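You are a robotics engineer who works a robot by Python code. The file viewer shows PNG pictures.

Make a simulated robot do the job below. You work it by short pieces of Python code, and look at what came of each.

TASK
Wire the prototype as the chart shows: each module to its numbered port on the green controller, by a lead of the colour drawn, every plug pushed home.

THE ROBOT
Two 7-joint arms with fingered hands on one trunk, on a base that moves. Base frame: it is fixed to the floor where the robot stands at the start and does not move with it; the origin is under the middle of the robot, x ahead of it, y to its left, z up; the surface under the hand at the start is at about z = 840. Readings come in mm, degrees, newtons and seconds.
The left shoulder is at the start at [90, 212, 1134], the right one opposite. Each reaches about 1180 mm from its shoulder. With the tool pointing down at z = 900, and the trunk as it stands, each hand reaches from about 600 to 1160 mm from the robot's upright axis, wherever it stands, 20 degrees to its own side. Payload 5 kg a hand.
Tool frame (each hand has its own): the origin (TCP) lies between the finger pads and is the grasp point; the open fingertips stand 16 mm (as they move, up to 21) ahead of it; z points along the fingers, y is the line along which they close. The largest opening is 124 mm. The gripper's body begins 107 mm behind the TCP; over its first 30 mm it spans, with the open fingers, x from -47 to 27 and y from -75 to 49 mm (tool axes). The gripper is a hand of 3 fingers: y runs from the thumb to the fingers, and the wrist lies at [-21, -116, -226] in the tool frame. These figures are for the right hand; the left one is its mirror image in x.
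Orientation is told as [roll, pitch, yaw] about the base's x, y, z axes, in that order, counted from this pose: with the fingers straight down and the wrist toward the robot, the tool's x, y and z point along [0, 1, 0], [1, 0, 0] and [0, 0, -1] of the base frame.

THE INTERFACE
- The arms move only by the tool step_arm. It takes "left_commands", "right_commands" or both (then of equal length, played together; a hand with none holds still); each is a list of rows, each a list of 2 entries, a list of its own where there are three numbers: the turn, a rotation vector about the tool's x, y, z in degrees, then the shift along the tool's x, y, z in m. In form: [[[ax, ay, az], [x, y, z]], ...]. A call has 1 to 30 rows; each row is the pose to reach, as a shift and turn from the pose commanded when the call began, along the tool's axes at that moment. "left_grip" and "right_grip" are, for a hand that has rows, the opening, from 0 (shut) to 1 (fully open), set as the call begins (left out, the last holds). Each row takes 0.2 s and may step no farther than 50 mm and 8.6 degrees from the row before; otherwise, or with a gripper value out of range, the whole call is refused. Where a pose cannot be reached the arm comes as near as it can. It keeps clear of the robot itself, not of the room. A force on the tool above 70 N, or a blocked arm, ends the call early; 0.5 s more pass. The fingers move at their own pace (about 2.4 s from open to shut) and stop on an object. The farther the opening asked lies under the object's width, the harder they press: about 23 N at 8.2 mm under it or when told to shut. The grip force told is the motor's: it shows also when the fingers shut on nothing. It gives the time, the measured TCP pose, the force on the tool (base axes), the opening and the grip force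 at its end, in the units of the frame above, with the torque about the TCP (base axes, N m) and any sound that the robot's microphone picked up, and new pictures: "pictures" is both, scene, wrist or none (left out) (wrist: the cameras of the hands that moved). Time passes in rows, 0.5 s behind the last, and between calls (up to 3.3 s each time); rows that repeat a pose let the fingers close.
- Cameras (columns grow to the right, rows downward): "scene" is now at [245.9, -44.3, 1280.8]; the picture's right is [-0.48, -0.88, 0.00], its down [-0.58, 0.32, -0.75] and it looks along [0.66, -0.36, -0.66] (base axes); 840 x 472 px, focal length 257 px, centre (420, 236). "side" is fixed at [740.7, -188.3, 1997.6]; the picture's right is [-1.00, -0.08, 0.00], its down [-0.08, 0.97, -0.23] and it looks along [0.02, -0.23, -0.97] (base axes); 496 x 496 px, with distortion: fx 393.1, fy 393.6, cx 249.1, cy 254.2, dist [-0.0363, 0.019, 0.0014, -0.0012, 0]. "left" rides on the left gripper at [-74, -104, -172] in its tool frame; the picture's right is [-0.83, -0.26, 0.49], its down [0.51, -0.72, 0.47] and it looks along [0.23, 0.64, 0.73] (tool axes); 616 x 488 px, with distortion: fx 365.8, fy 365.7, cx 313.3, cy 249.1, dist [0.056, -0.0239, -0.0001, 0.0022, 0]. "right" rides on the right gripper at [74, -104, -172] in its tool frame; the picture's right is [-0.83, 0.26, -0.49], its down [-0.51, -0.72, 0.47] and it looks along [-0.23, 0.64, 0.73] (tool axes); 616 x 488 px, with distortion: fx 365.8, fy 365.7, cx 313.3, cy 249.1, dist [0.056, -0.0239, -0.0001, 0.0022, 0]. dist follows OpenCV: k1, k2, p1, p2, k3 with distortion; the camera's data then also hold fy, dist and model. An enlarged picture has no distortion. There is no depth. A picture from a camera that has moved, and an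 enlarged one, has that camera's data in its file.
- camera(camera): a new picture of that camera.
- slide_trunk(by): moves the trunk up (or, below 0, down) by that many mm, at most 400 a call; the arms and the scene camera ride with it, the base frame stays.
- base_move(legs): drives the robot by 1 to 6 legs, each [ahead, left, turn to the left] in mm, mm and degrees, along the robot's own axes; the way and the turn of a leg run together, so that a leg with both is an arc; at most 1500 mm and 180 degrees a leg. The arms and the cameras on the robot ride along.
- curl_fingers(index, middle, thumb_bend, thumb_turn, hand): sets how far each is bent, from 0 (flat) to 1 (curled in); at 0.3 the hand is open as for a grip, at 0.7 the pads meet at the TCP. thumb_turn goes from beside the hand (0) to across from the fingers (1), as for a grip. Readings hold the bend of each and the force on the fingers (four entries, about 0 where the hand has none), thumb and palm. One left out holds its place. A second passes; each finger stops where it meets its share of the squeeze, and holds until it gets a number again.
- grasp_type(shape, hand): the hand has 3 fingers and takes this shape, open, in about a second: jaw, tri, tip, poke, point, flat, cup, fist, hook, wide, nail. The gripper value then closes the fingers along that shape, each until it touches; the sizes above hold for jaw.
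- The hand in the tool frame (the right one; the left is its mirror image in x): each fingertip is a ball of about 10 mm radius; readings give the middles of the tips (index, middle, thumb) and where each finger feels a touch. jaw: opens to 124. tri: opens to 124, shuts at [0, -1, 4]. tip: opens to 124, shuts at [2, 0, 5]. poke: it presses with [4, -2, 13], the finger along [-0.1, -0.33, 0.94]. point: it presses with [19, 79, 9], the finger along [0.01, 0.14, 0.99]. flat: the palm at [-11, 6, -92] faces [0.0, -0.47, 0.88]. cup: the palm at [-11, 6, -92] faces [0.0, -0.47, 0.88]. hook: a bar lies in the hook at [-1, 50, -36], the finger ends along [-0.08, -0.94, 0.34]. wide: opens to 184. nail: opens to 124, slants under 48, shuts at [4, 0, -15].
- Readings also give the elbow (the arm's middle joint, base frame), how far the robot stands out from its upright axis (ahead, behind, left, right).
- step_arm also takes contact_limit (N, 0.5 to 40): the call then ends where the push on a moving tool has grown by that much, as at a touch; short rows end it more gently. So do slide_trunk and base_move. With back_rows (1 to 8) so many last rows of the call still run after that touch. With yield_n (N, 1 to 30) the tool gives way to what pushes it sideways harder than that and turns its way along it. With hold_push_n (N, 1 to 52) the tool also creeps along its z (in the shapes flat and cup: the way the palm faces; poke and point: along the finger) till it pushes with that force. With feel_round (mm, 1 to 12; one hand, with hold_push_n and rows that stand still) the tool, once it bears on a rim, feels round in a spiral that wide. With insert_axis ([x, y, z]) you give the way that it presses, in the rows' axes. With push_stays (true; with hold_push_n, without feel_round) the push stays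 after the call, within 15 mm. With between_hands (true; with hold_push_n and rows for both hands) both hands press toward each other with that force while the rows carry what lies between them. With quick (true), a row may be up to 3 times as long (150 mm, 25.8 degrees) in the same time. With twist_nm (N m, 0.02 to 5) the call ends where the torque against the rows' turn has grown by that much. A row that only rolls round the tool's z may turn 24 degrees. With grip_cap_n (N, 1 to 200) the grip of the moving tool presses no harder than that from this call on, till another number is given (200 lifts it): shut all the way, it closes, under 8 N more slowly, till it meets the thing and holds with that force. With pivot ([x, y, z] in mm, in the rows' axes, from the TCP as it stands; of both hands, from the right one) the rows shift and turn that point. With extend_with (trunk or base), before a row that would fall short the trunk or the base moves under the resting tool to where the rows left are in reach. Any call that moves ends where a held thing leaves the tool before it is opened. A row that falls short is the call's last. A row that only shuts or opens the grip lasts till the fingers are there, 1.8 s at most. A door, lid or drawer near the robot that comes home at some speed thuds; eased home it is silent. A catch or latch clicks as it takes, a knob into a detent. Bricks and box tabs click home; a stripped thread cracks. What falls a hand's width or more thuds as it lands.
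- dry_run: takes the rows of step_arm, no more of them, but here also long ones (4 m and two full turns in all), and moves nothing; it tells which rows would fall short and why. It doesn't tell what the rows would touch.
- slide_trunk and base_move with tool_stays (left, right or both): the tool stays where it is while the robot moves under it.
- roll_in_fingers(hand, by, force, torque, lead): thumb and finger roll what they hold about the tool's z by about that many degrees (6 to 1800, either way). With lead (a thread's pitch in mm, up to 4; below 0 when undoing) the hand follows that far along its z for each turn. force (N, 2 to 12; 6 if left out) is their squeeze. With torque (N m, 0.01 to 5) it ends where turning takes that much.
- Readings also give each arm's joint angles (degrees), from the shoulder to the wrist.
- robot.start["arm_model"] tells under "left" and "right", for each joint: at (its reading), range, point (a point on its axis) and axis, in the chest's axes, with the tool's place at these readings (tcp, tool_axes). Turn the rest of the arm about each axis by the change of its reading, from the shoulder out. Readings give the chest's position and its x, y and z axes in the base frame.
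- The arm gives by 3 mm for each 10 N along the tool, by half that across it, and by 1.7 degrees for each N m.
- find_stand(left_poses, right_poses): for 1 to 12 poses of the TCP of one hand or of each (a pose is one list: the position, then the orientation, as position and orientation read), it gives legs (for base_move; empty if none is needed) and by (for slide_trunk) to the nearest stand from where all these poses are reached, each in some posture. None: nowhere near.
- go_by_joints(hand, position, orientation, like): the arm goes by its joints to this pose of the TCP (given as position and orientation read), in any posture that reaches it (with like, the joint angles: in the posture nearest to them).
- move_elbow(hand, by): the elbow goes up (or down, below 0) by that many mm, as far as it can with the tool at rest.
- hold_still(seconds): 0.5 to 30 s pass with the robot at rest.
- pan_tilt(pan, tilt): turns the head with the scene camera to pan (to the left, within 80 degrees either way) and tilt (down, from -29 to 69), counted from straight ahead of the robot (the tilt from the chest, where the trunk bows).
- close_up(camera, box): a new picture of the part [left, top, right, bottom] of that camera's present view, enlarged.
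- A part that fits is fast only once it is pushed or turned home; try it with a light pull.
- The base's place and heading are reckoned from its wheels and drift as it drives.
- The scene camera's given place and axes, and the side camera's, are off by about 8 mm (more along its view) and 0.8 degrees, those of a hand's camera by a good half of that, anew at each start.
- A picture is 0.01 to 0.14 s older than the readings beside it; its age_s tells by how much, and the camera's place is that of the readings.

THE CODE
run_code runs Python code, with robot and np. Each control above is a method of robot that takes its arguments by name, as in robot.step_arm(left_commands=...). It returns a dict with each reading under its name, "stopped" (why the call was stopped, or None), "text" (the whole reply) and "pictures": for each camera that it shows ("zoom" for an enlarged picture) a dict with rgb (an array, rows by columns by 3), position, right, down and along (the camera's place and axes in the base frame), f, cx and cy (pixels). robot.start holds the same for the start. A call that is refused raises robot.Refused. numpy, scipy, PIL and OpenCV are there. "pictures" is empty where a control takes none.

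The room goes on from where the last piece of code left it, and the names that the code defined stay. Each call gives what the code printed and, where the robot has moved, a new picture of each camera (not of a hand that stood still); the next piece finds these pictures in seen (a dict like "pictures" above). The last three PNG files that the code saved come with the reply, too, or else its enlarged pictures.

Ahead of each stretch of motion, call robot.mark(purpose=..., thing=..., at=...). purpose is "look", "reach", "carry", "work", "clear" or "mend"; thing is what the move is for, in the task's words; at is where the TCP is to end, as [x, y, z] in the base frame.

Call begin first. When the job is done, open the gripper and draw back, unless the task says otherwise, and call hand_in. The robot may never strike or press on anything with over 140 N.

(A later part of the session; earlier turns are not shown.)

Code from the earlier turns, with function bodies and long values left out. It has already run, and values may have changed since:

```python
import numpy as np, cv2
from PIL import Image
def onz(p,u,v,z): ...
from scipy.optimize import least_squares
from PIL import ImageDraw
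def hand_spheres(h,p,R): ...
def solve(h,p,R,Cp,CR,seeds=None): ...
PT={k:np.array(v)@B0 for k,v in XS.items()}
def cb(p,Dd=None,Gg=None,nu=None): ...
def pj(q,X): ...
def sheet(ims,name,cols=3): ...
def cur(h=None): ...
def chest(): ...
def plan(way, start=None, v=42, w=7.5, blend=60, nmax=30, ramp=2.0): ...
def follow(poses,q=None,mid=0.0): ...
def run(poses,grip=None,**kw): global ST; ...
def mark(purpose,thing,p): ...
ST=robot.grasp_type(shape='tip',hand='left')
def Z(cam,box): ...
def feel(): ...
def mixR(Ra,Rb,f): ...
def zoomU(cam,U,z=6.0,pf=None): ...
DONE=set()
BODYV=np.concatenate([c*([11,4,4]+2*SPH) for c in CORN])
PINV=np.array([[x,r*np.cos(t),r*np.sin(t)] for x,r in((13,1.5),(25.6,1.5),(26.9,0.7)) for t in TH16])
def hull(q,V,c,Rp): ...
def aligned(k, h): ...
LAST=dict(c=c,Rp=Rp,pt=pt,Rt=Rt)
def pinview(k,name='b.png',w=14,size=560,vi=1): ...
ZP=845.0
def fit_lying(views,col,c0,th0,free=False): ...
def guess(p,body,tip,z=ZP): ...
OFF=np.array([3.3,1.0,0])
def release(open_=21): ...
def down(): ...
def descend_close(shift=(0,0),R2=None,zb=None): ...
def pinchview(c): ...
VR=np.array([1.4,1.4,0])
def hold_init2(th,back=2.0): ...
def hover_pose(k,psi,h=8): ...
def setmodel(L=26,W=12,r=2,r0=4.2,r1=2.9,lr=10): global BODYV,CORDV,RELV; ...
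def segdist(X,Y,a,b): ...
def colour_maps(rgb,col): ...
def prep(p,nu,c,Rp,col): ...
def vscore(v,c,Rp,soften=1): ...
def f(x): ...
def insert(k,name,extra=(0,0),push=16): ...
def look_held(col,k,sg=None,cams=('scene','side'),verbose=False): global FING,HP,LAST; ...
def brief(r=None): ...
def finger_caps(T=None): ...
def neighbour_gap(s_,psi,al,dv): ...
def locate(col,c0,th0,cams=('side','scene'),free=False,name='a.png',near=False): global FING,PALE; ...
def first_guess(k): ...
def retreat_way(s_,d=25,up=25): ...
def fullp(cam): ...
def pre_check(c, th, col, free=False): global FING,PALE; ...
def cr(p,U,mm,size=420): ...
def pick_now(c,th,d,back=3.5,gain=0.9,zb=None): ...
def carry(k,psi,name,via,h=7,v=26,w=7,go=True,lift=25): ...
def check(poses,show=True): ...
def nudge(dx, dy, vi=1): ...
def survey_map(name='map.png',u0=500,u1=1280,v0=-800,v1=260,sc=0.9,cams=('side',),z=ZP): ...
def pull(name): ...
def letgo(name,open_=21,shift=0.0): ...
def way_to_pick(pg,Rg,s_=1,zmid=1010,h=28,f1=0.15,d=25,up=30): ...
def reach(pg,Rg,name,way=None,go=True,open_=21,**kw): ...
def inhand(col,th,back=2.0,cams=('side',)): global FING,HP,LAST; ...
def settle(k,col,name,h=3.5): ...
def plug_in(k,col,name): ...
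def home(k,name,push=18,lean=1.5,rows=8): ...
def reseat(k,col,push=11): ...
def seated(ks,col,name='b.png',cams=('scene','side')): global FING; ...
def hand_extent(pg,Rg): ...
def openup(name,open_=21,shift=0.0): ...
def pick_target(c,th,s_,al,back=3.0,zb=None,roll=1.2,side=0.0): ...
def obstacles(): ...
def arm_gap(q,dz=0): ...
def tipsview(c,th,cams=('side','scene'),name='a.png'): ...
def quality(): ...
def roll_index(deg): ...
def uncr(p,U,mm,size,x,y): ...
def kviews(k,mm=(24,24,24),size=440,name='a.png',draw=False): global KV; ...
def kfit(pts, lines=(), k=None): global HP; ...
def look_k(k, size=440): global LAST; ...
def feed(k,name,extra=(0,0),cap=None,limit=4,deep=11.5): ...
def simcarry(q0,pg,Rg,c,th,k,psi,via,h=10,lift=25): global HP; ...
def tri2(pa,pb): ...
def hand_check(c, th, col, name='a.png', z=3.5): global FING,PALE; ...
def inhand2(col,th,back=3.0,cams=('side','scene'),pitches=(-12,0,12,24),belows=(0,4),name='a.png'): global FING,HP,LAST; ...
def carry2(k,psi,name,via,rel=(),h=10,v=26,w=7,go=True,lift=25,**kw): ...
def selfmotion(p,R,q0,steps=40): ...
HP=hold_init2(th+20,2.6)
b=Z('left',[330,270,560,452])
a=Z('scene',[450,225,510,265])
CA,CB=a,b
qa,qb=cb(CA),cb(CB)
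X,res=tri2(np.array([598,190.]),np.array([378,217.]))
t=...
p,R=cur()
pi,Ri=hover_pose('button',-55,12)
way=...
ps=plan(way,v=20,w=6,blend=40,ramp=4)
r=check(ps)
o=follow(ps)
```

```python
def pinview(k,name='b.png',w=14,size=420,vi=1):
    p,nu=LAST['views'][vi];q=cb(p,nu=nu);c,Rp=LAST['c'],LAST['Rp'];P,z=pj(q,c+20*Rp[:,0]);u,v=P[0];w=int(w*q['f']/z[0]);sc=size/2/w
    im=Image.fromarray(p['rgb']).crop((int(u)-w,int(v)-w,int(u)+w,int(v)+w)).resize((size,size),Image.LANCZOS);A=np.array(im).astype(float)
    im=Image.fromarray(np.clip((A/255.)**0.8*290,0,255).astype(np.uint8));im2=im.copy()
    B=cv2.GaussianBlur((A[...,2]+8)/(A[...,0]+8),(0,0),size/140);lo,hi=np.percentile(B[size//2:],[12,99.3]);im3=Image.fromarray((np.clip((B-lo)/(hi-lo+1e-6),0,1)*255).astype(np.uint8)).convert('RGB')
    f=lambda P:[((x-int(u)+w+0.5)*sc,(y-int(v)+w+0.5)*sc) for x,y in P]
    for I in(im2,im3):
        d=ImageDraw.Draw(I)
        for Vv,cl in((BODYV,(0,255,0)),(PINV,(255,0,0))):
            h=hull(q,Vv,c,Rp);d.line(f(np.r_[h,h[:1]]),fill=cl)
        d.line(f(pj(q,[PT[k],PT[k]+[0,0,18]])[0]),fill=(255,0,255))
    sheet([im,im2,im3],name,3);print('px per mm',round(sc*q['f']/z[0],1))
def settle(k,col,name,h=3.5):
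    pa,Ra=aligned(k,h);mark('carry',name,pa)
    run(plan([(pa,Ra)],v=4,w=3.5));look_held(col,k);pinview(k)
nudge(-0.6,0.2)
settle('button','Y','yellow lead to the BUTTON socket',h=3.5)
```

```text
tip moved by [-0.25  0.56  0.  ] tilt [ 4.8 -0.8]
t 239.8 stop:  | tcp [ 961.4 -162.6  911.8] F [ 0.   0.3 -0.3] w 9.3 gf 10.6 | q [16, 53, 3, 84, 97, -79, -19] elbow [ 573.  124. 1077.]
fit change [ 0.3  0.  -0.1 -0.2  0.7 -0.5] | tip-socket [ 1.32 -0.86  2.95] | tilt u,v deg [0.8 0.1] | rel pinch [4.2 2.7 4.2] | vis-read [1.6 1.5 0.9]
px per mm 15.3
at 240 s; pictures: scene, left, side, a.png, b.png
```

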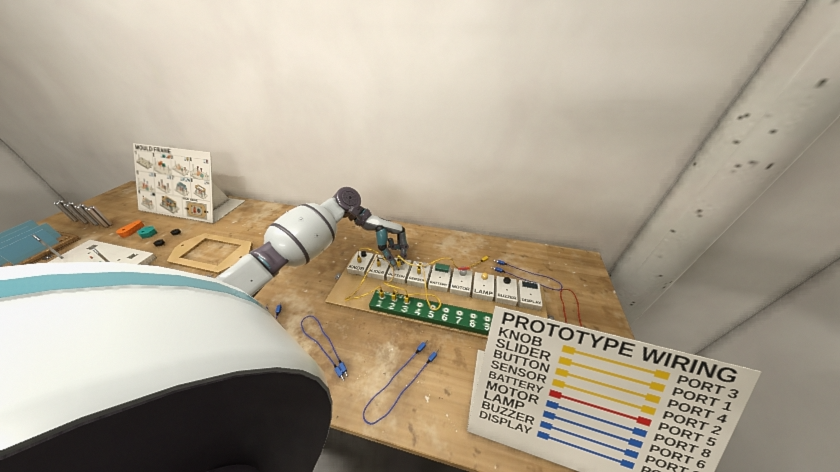

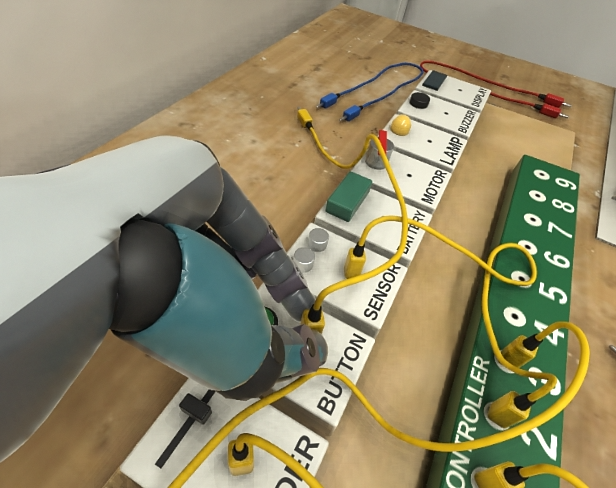

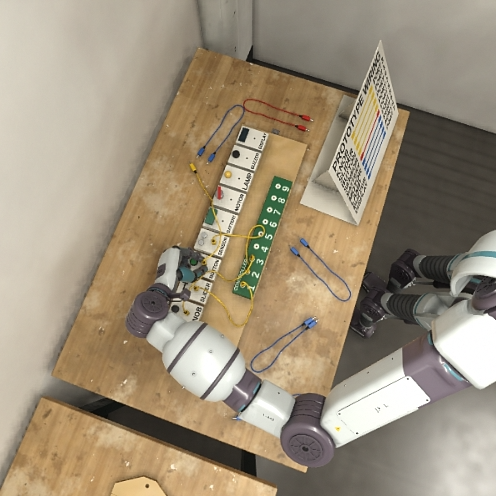

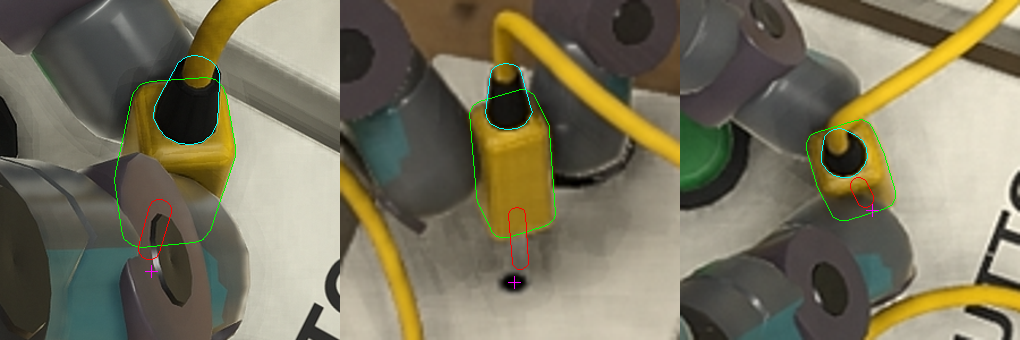

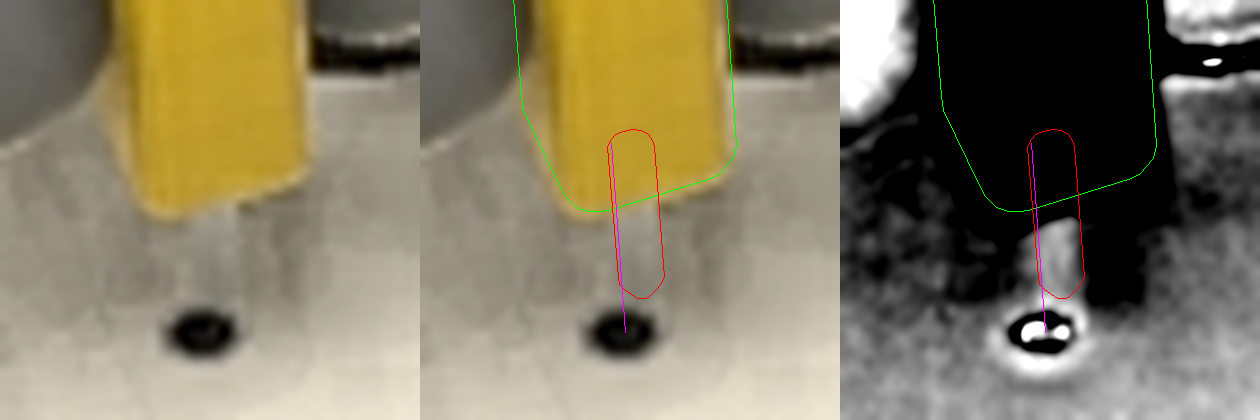

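```python
def deco_gap(k,dz):
    p,R=cur();p=p+VR+[0,0,dz];best=99;hh={'knob':14,'slider':12,'button':8,'sensor':11,'battery':16,'motor':28,'lamp':20,'buzzer':10,'display':5}[k];o=PT[k]+[38,0,0]
    for a,b,r in finger_caps():
        P=p+(a+np.linspace(0,1,10)[:,None]*(b-a))@R.T
        d=np.hypot(np.maximum(0,np.linalg.norm((P-o)[:,:2],axis=1)-14),np.maximum(0,P[:,2]-o[2]-hh))-r;best=min(best,d.min())
    return round(best,1)
def insert(k,col,name,lean=1.0):
    feed(k,name);tip=look_held(col,k)
    if tip[2]<-3.8 and np.hypot(*tip[:2])<2.0:
        snap=home(k,name,lean=lean);tip=look_held(col,k)
        if snap and tip[2]<-12.4: DONE.add(k);print('DONE',k);return True
    else: pinview(k)
    return False
print('gap to the button when home',deco_gap('button',-18))
nudge(-0.15,0.4)
if deco_gap('button',-18)>4: insert('button','Y','yellow plug into the BUTTON socket')
```

```text
gap to the button when home 5.3
tip moved by [-0.3   0.05  0.  ] tilt [0.4 0.2]
t 242.7 stop: stopped in row 12 (left hand): the force on the tool changed by as much as  | tcp [ 957.7 -160.4  903.6] F [-0.7 -0.1 -2.5] w 8.9 gf 10.3 | q [16, 52, 3, 84, 97, -79, -20] elbow [ 573.  123. 1079.]
depth about 5.2
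fit change [ 0.2  0.2 -0.8  2.1 -0.2  1.6] | tip-socket [ 0.06  0.16 -6.47] | tilt u,v deg [ 1.1 -1.5] | rel pinch [3.9 1.7 4.5] | vis-read [ 3.2  0.8 -0.2]
t 244.6 stop:  | tcp [ 958.9 -160.8  894.5] F [ 0.5 -1.7 17.1] w 8.2 gf 22.9 | q [16, 52, 2, 82, 97, -78, -21] elbow [ 575.  122. 1072.]
    heard: snap
pressed 9.1 snap True
tips [[-3.3, 13.3, 4.7], [11.9, -3.2, -70.8], [0.4, -11.5, 3.0]] z [np.float64(891.9), np.float64(892.6)] forces [25.6, 0.0, 0.0, 0.0, 24.6, 0.0] touch [[-1.1, 6.7, 4.5], None, [-1.0, -4.5, 3.4]]
fit change [-1.6  0.4  0.1  1.4 -0.4 -2. ] | tip-socket [  0.03   0.15 -13.52] | tilt u,v deg [-0.2 -0.3] | rel pinch [2.2 1.8 4.3] | vis-read [2.4 0.9 0.2]
DONE button
at 245 s; pictures: scene, left, side, a.png
```

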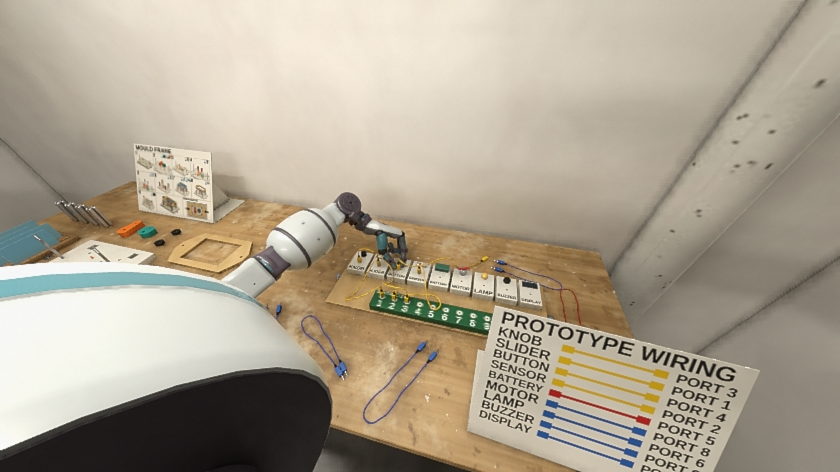

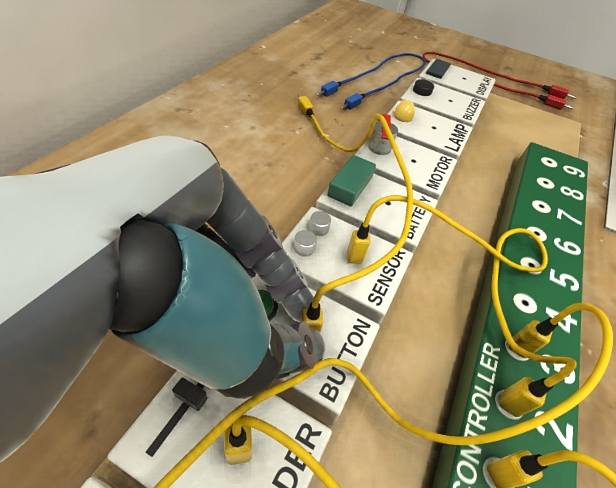

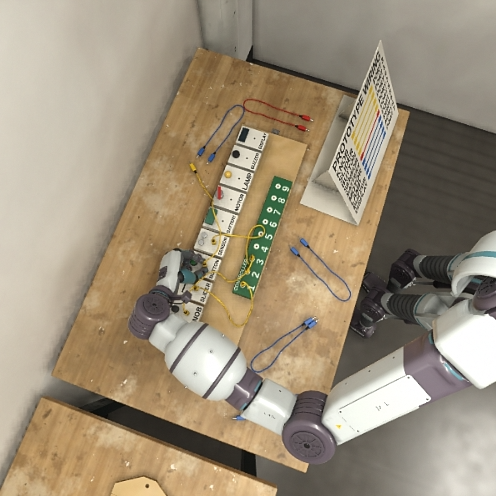

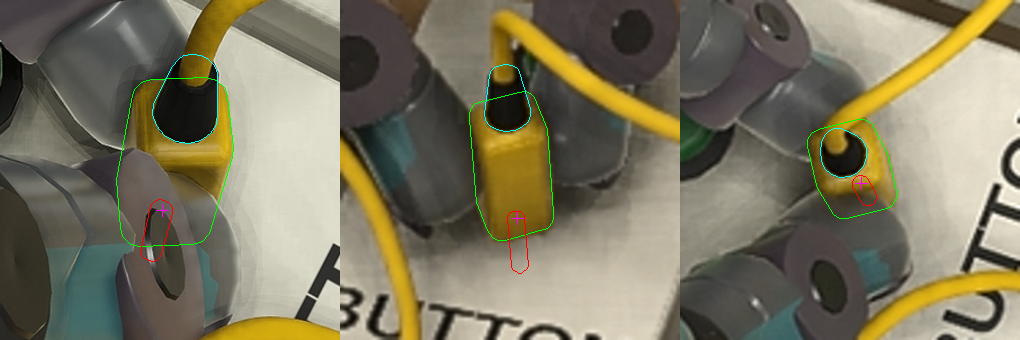

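```python
q=cb(fullp('side'));X=onz(q,193,167,ZP);print(X)
a=zoomU('side',X);Image.fromarray(a['rgb']).save('b.png')
c,th=locate('Y',X,-45);Yc2=(c,th)
Cp,CR=chest()
for sk in(0,5,10):
    pg,Rg=pick_target(c,th+sk,1,57,back=3.3);S,r=hand_spheres('left',pg+OFF,Rg)
    print(sk,'module gap',round(min(np.hypot(max(0,s[0]-1016),max(0,s[2]-877))-rr for s,rr in zip(S,r))),'cam',(pg+Rg@[-74,-104,-172]).round(),[(round(a[0]),np.round(a[2]).tolist(),np.degrees(a[1]).round().astype(int).tolist(),a[3].round().tolist(),arm_gap(a[1])[0]) for a in solve('left',pg,Rg,Cp,CR)[:1]])
```

```text
[1112.89 -457.47  845.  ]
plug at [1112.7 -455.5  845.5] th -41.0 change [-0.2  2.   0.5  4.   1.6 -1.7]
0 module gap -4 cam [1032. -253.  880.] [(70, [276.0, -39.0, 170.0], [63, 52, -76, 72, -26, 35, 17], [743.0, 18.0, 1170.0], 40)]
5 module gap -20 cam [1015. -261.  880.] [(68, [272.0, -39.0, 175.0], [50, 49, -55, 76, -49, 34, 33], [707.0, 23.0, 1116.0], 27)]
10 module gap -21 cam [ 998. -270.  880.] [(65, [268.0, -39.0, 179.0], [53, 52, -63, 79, -44, 24, 34], [714.0, 33.0, 1136.0], 25)]
at 245 s; pictures: b.png, a.png
```

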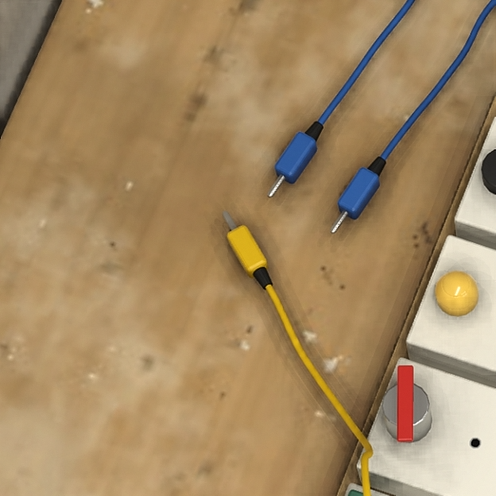

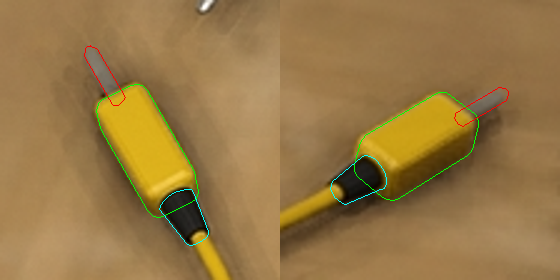

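```python
c[2]=ZP;sk=-7
pg,Rg=pick_target(c,th+sk,1,57,back=3.3);S,r=hand_spheres('left',pg+OFF,Rg)
print('gaps',[round(np.hypot(max(0,s[0]-1016),max(0,s[2]-877))-rr) for s,rr in zip(S,r)],'motor',round(min(np.linalg.norm(s-np.array([994.5,-383,895]))-rr-20 for s,rr in zip(S,r))))
openup('yellow plug in BUTTON',open_=19)
p,R=cur();w0=retreat_way(1,28,30)
way=[w0,(np.array([1040,-215,1030.]),mixR(R,Rg,0.25)),(pg+[12,25,125],mixR(R,Rg,0.92)),(pg+[0,0,55],Rg),(pg+[0,0,26],Rg)]
reach(pg,Rg,'other plug of the BUTTON lead',way=way,open_=None)
d=tipsview(c,th,name='b.png');d=hand_check(c,th,'Y')
```

```text
gaps [21, 50, 70, 58, 39, 23, 14, 62, 14, 24, 85] motor 8
t 245.9 stop:  | tcp [ 957.5 -161.   893.1] F [0.1 0.2 1.6] w 20.2 gf 0.2 | q [16, 52, 2, 83, 96, -78, -20] elbow [ 572.  119. 1072.]
23 rows; model ok True margin 30 arm clr(chart,table,wall) [271.  43. 147.] hand clr [291.   8. 147.] end q [  39.   28.   -9.   69.   93.  -73. -142.] elbow [ 659.  -89. 1004.]
dry: every row is in reach
t 250.9 stop:  | tcp [1104.5 -452.2  880.6] F [-0.5 -0.8 -0.5] w 19.5 gf 0.1 | q [38, 28, -8, 70, 92, -73, -141] elbow [ 656.  -90. 1002.]
by reading (along, across, up) [-3.9  0.5 32.1]
pinch from plug centre (along, across, up) [-4.3 -2.7 31.2] | view shift [-1.7 -1.8  1.3] | by reading [-3.9  0.5 32.1]
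at 251 s; pictures: scene, left, side, b.png, a.png
```

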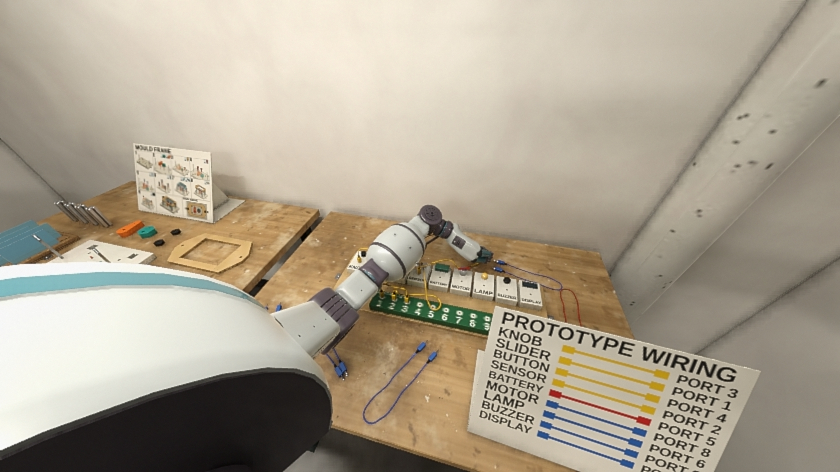

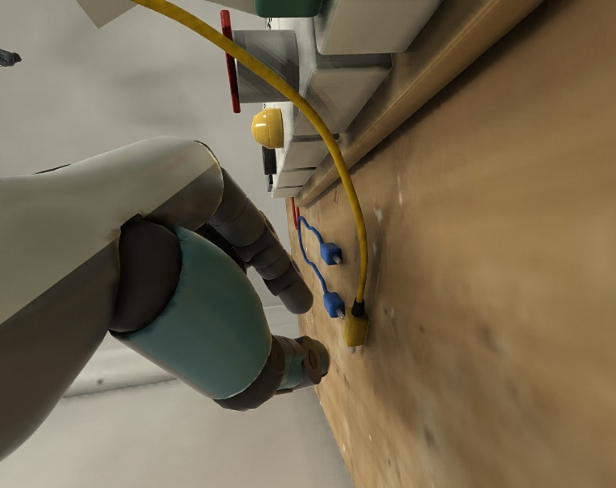

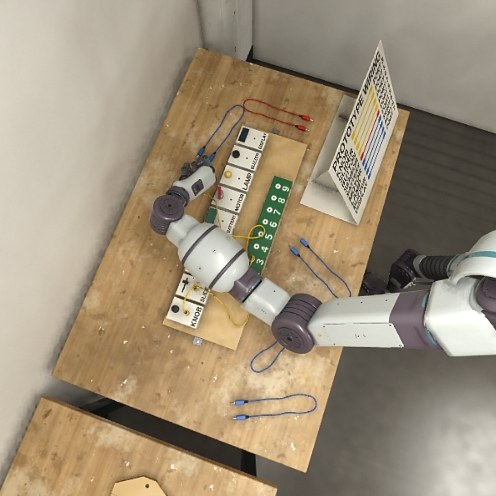

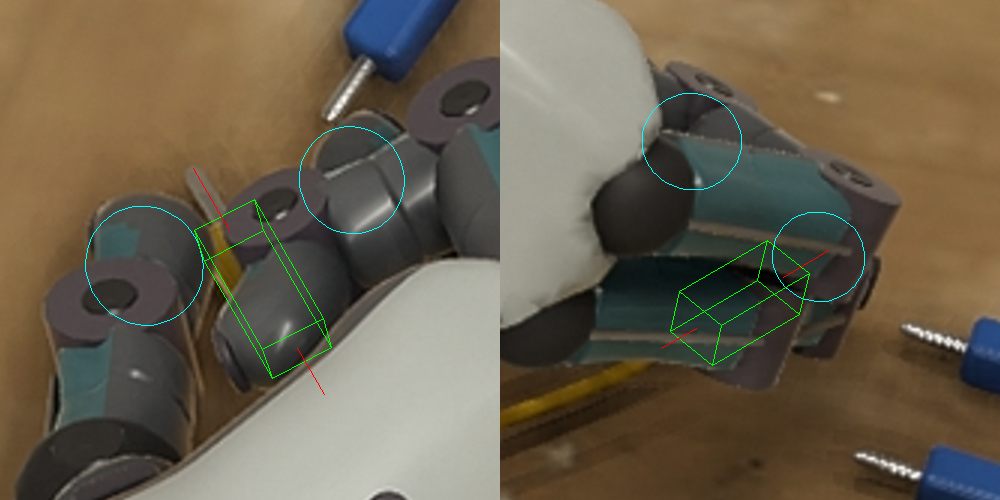

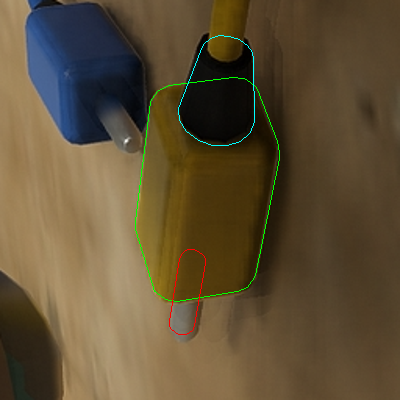

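```python
g=arm_gap(np.radians(ST['left_joint angles']),dz=-28);print(g)
if g[0]>8:
    d=np.array([-3.1,-2.0,32])
    ok=pick_now(c,th,d,back=3.3);quality()
```

```text
(2, array([ 949., -194., 1009.]), array([ 957., -167.,  909.]))
at 251 s; pictures: none, as the robot has not moved
```

```python
p,R=cur();q0=np.radians(ST['left_joint angles'])
for a in selfmotion(p,R,q0,steps=25)[::4]: print(np.degrees(a[1]).round(),a[2].round(),round(a[3]),arm_gap(a[1],dz=-28)[0])
mark('reach','other plug of the BUTTON lead',pg)
ST=robot.move_elbow(hand='left',by=90);brief();print(arm_gap(np.radians(ST['left_joint angles']),dz=-28))
d=hand_check(c,th,'Y');tipsview(c,th,name='b.png')
```

```text
[  63.   51.  -72.   69.  148.  -46. -160.] [ 745.   12. 1169.] 12 40
[  57.   49.  -61.   69.  139.  -48. -155.] [ 733.   10. 1143.] 17 34
[  52.   47.  -51.   69.  130.  -51. -151.] [ 719.    3. 1116.] 21 29
[  47.   43.  -40.   69.  121.  -56. -147.] [ 704.   -9. 1087.] 25 23
[  43.   39.  -30.   69.  112.  -60. -145.] [ 689.  -27. 1058.] 27 14
[  41.   34.  -20.   69.  103.  -66. -143.] [ 674.  -52. 1031.] 29 7
[  39.   29.  -10.   69.   94.  -72. -142.] [ 661.  -83. 1008.] 30 3
[  38.   22.    0.   69.   84.  -79. -142.] [ 648. -127.  986.] 30 1
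[  39.   17.    9.   69.   76.  -85. -143.] [ 641. -165.  976.] 29 -6
[  40.   12.   17.   69.   68.  -91. -145.] [ 637. -205.  972.] 24 -10
[  42.    7.   24.   69.   60.  -96. -147.] [ 636. -244.  973.] 19 -10
[  44.    2.   32.   69.   52. -100. -150.] [ 637. -282.  981.] 15 -7
[  47.   -2.   40.   69.   44. -105. -154.] [ 641. -317.  994.] 10 -1
t 252.5 stop:  | tcp [1103.2 -453.5  881.9] F [-0.2  0.9 -0.5] w 19.5 gf 0.1 | q [47, 44, -41, 70, 121, -55, -147] elbow [ 703.   -7. 1092.]
(22, array([1000., -191., 1029.]), array([ 957., -167.,  909.]))
pinch from plug centre (along, across, up) [-3.6 -2.7 31.6] | view shift [-2.7 -2.8  1.8] | by reading [-4.  -1.3 33.4]
by reading (along, across, up) [-4.  -1.3 33.4]
at 253 s; pictures: scene, side, a.png, b.png
```

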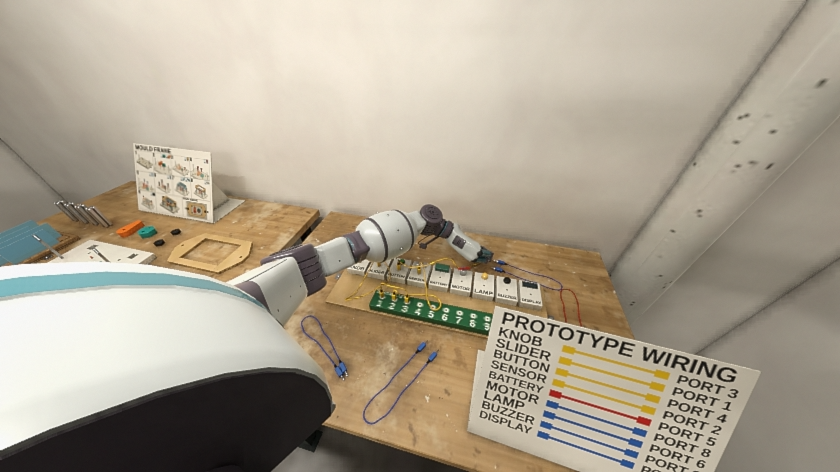

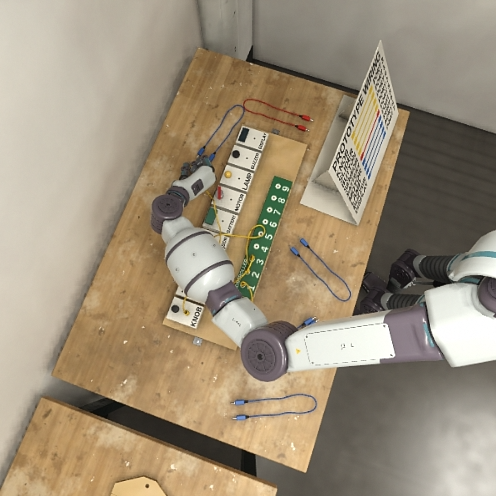

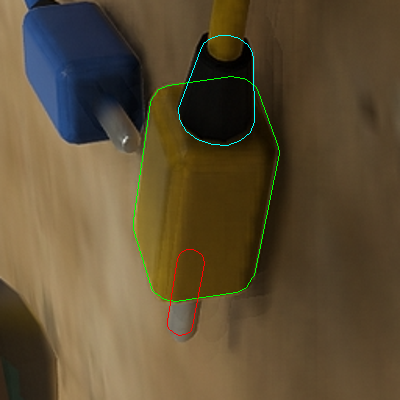

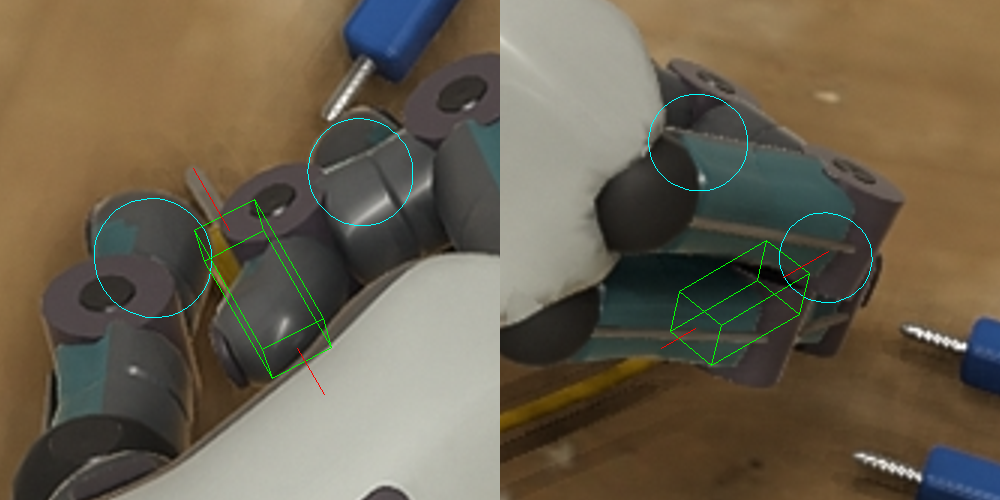

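```python
d=np.array([-2.9,-1.9,32])
ok=pick_now(c,th,d,back=3.3);quality();print(arm_gap(np.radians(ST['left_joint angles'])))
inhand2('Y',th-5,name='b.png')
```

```text
t 255.0 stop: stopped in row 10 (left hand): the force on the tool changed by as much as  | tcp [1106.2 -452.9  854.3] F [0.5 0.2 1.2] w 18.6 gf 0.0 | q [47, 42, -40, 66, 121, -56, -150] elbow [ 703.  -18. 1075.]
tips [[-2.0, 19.0, 5.1], [13.2, -4.1, -57.4], [1.1, -19.6, 3.8]] z [np.float64(851.2), np.float64(851.8)] forces [0.0, 0.0, 0.1, 0.1, 1.9, 0.0] touch [None, None, [-3.4, -25.2, 17.1]]
t 257.1 stop:  | tcp [1107.4 -453.5  859.6] F [ 2.8 -5.1 14.6] w 7.8 gf 23.4 | q [47, 42, -40, 66, 122, -56, -151] elbow [ 705.  -18. 1076.]
tips [[-8.7, 12.5, 4.8], [12.7, -3.2, -71.0], [3.5, -9.8, 2.0]] z [np.float64(850.7), np.float64(860.7)] forces [34.4, 0.1, 0.0, 0.0, 18.7, 0.0] touch [[-8.9, 11.1, 10.7], None, [-0.5, -2.7, 3.3]]
held True
touches below the pinch line [4.  0.3] pinch height 855.7
(31, array([1003., -195., 1008.]), array([ 957., -167.,  909.]))
[(165, -3), (165, -3), (164, -3), (164, -3), (164, -3), (164, -3), (164, -3), (164, -3)]
centre [1109.4 -458.3  852.9] index [-3.8 12.7 -4.3] thumb [ -2.1 -12.8  -3. ] roll -25.3 pitch -3.0 pin to tool z 29.5
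at 257 s; pictures: scene, left, side, a.png, b.png
```

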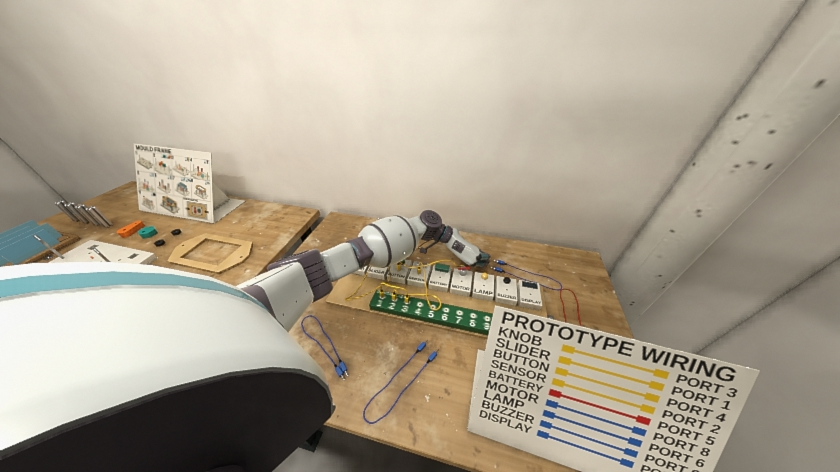

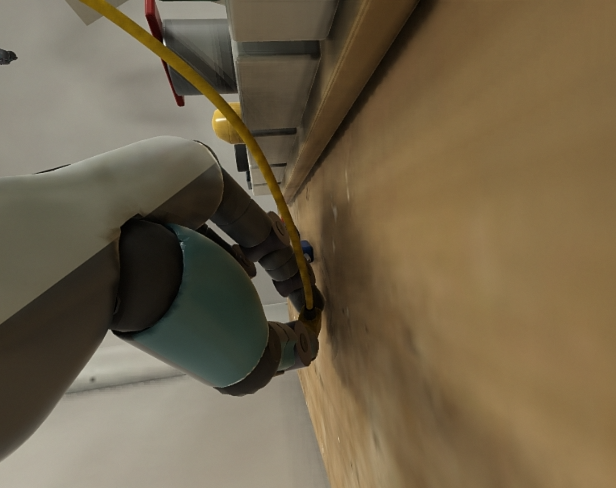

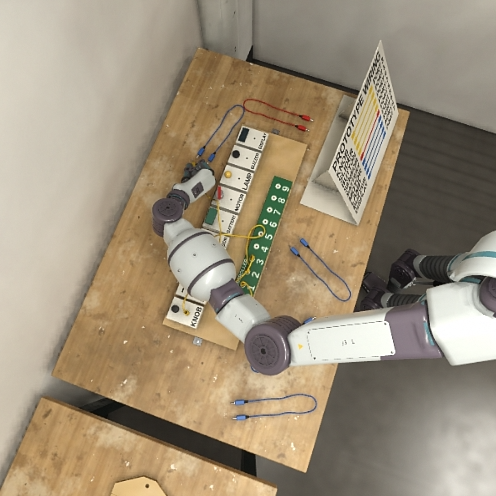

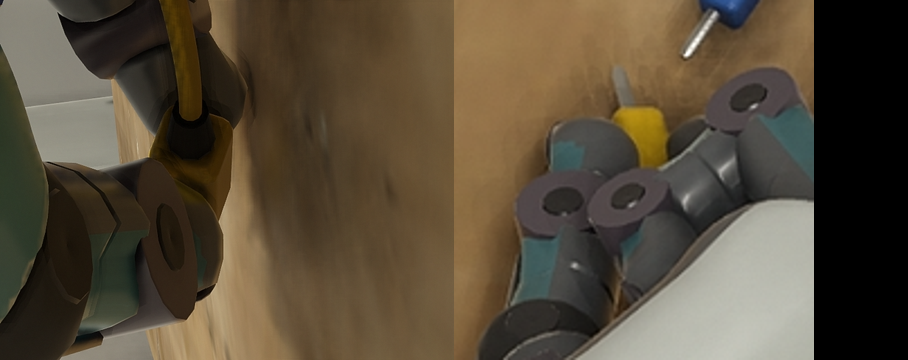

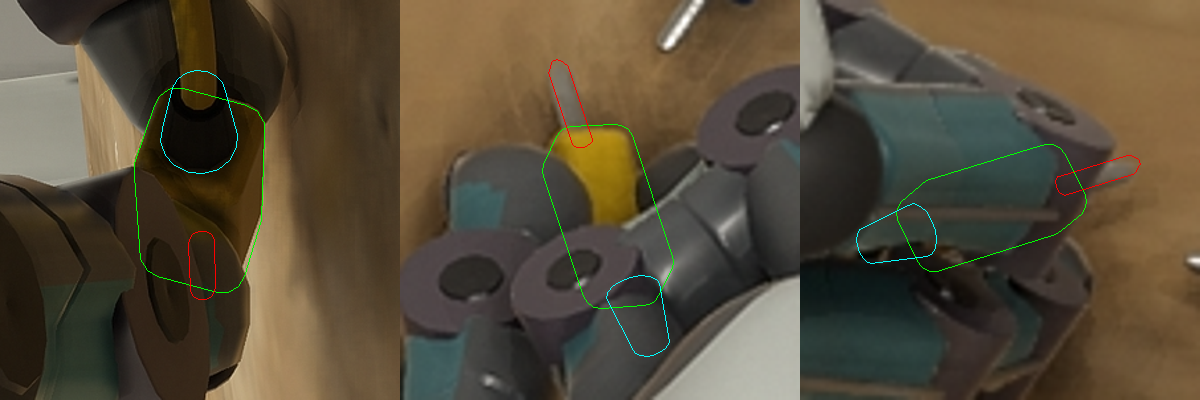

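```python
p,R=cur()
mark('carry','yellow BUTTON lead to port 4',PT[4]+[4,-2,43])
run([(p+[0,0,h],R) for h in(1,3,7,14,24,36)],grip_cap_n=10);feel()
inhand2('Y',th-5,name='b.png')
carry2(4,-100,'yellow BUTTON lead to port 4',[((1040,-390,1030),0.3),((860,-280,1055),0.85)],rel=[(-32,2,85),(-22,0,25)],go=False,lift=15)
```

```text
t 258.9 stop:  | tcp [1106.2 -452.4  889.6] F [ 0.4  0.2 -0.6] w 9.5 gf 4.4 | q [47, 44, -40, 70, 120, -56, -146] elbow [ 707.   -8. 1092.]
tips [[-2.9, 15.2, 5.7], [13.1, -3.1, -68.5], [-0.8, -13.1, 3.0]] z [np.float64(885.1), np.float64(886.4)] forces [3.5, 0.0, 0.1, 0.0, 3.5, 0.0] touch [[-2.4, 7.0, 4.0], None, [0.5, -6.0, 3.7]]
[(216, -10), (216, -12), (216, -13), (215, -10), (214, -11), (214, -10), (214, -10), (213, -9)]
centre [1110.4 -458.2  880.8] index [-8.  13.5 -3.5] thumb [ -2.9 -14.3  -7.4] roll 3.5 pitch -9.6 pin to tool z 27.7
24 rows; model ok True margin 26 arm clr(chart,table,wall) [321.  71. 154.] hand clr [179.  30. 154.] end q [ 49.  68. -57.  93. 130. -73. -68.] elbow [ 666.  141. 1213.]
dry: every row is in reach
arm gap 59
at 259 s; pictures: scene, left, side, b.png
```

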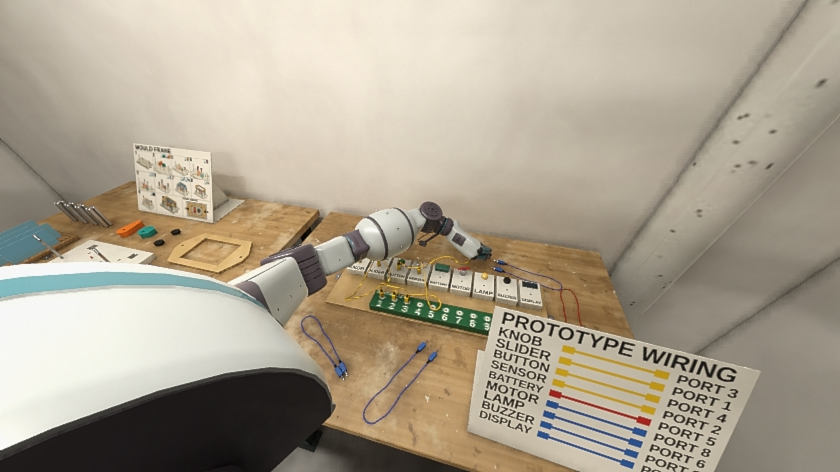

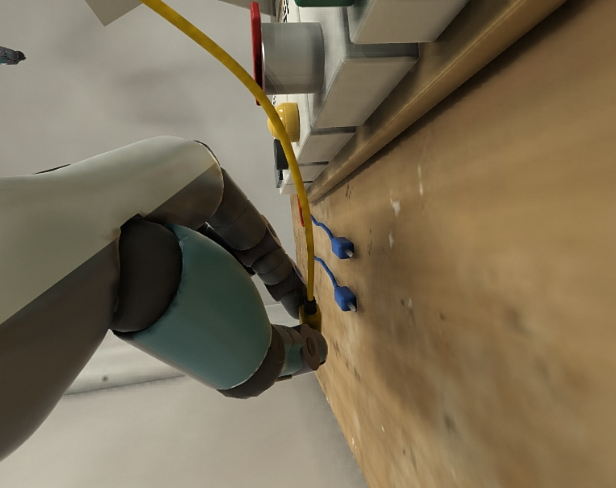

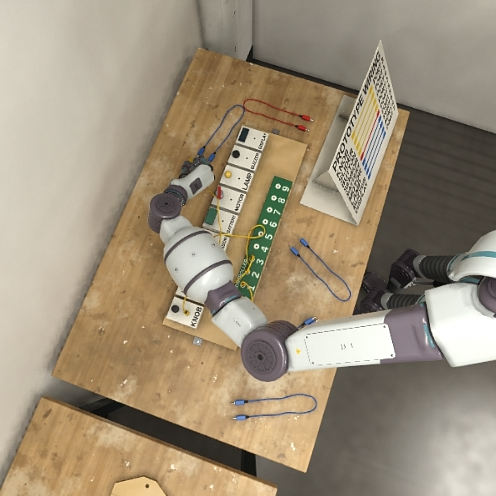

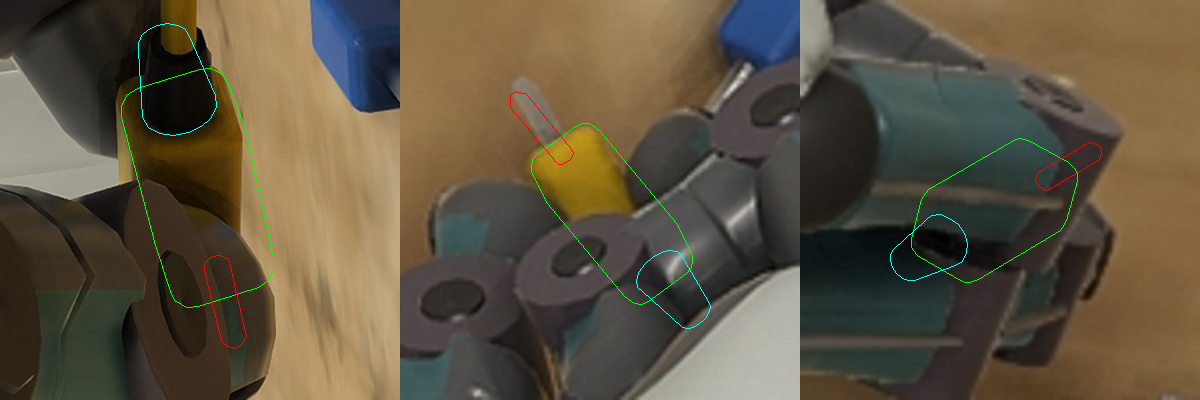

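```python
HP=hold_init2(th-7,3.5)
if carry2(4,-100,'yellow BUTTON lead to port 4',[((1045,-395,1025),0.3),((865,-280,1050),0.85)],rel=[(-28,0,85),(-18,0,25)],lift=15,h=13,grip=0.0,grip_cap_n=10):
    look_held('Y',4);pinview(4)
```

```text
24 rows; model ok True margin 26 arm clr(chart,table,wall) [321.  70. 154.] hand clr [185.  30. 154.] end q [ 53.  67. -61.  93. 124. -74. -50.] elbow [ 679.  131. 1218.]
dry: every row is in reach
arm gap 59
t 264.0 stop:  | tcp [ 842.8 -269.9  920.4] F [-0.4 -0.1 -0.3] w 7.8 gf 4.6 | q [54, 67, -62, 92, 125, -74, -51] elbow [ 684.  132. 1218.]
tips [[-3.3, 13.8, 4.9], [12.7, -4.7, -67.5], [1.1, -14.1, 3.6]] z [np.float64(918.7), np.float64(916.2)] forces [3.9, 0.0, 0.1, 0.0, 3.8, 0.1] touch [[-2.9, 6.6, 4.6], None, [-0.5, -5.2, 4.6]]
fit change [-0.9 -0.7 -0.5  0.2 -0.8  1.6] | tip-socket [ 1.59  1.05 12.64] | tilt u,v deg [-1.1 -1.4] | rel pinch [2.4 3.  4. ] | vis-read [3.3 2.4 1.1]
px per mm 15.1
at 264 s; pictures: scene, left, side, a.png, b.png
```

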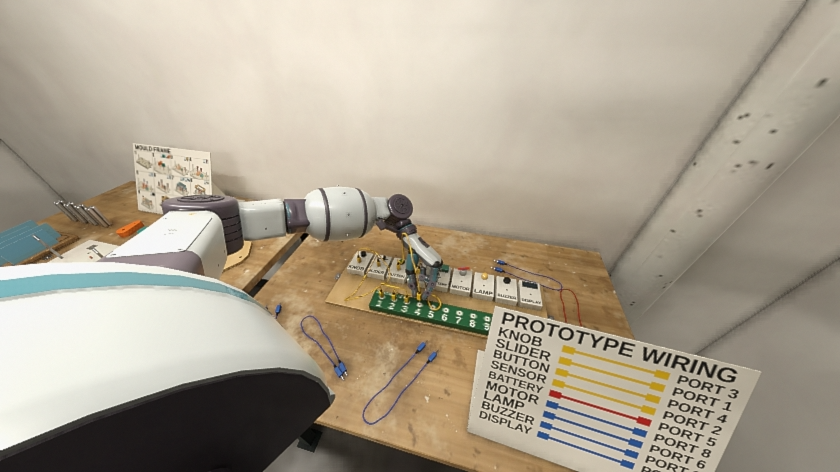

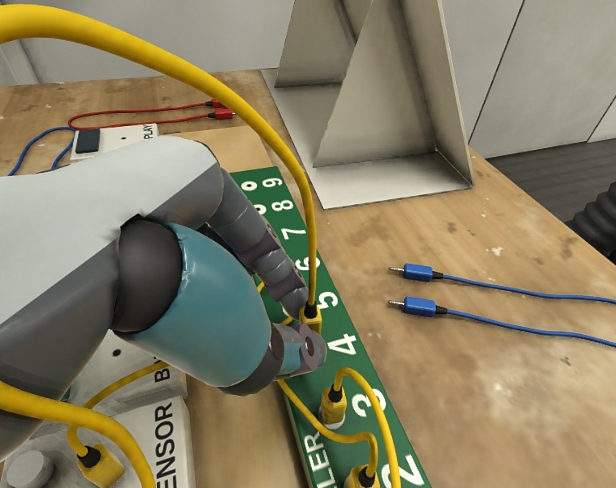

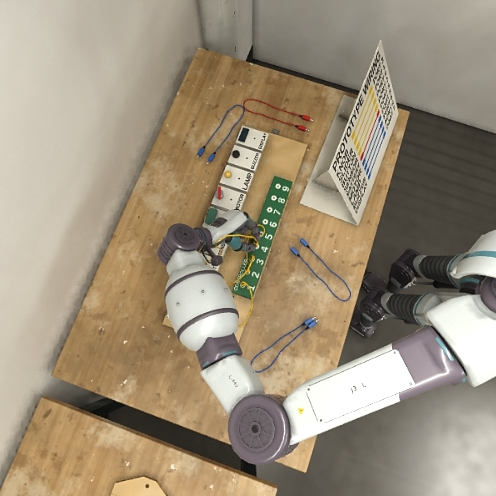

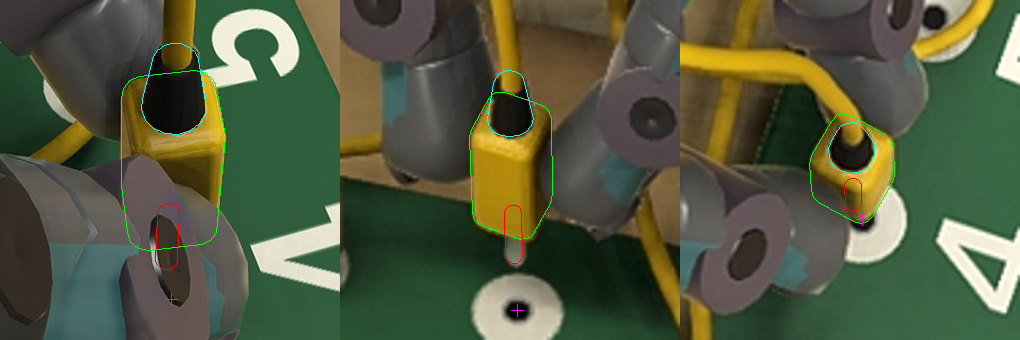

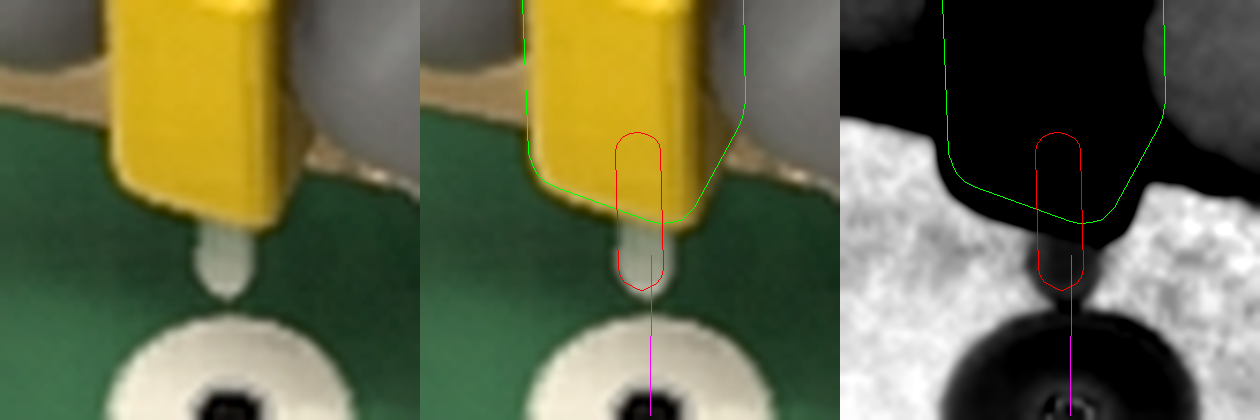

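```python
nudge(0.3,0.5)
settle(4,'Y','yellow BUTTON lead to port 4',h=3.5)
a=zoomU('scene',np.array([900,-230,1010.]),z=3.5);b=zoomU('side',np.array([900,-230,1010.]),z=3.5)
sheet([Image.fromarray(a['rgb']),Image.fromarray(b['rgb'])],'c.png',2)
```

```text
tip moved by [-0.24 -0.38  0.  ] tilt [-1.4 -1.8]
t 265.4 stop:  | tcp [ 842.1 -270.9  912.7] F [ 0.6 -0.9 -0.2] w 7.8 gf 4.6 | q [54, 67, -62, 94, 122, -73, -49] elbow [ 684.  132. 1218.]
fit change [-0.1 -0.1 -0.1 -0.3  0.3 -0.3] | tip-socket [1.66 0.67 3.47] | tilt u,v deg [0.9 0.6] | rel pinch [2.2 2.9 3.9] | vis-read [ 2.9  1.9 -0.2]
px per mm 15.0
at 265 s; pictures: scene, left, side, a.png, b.png, c.png
```

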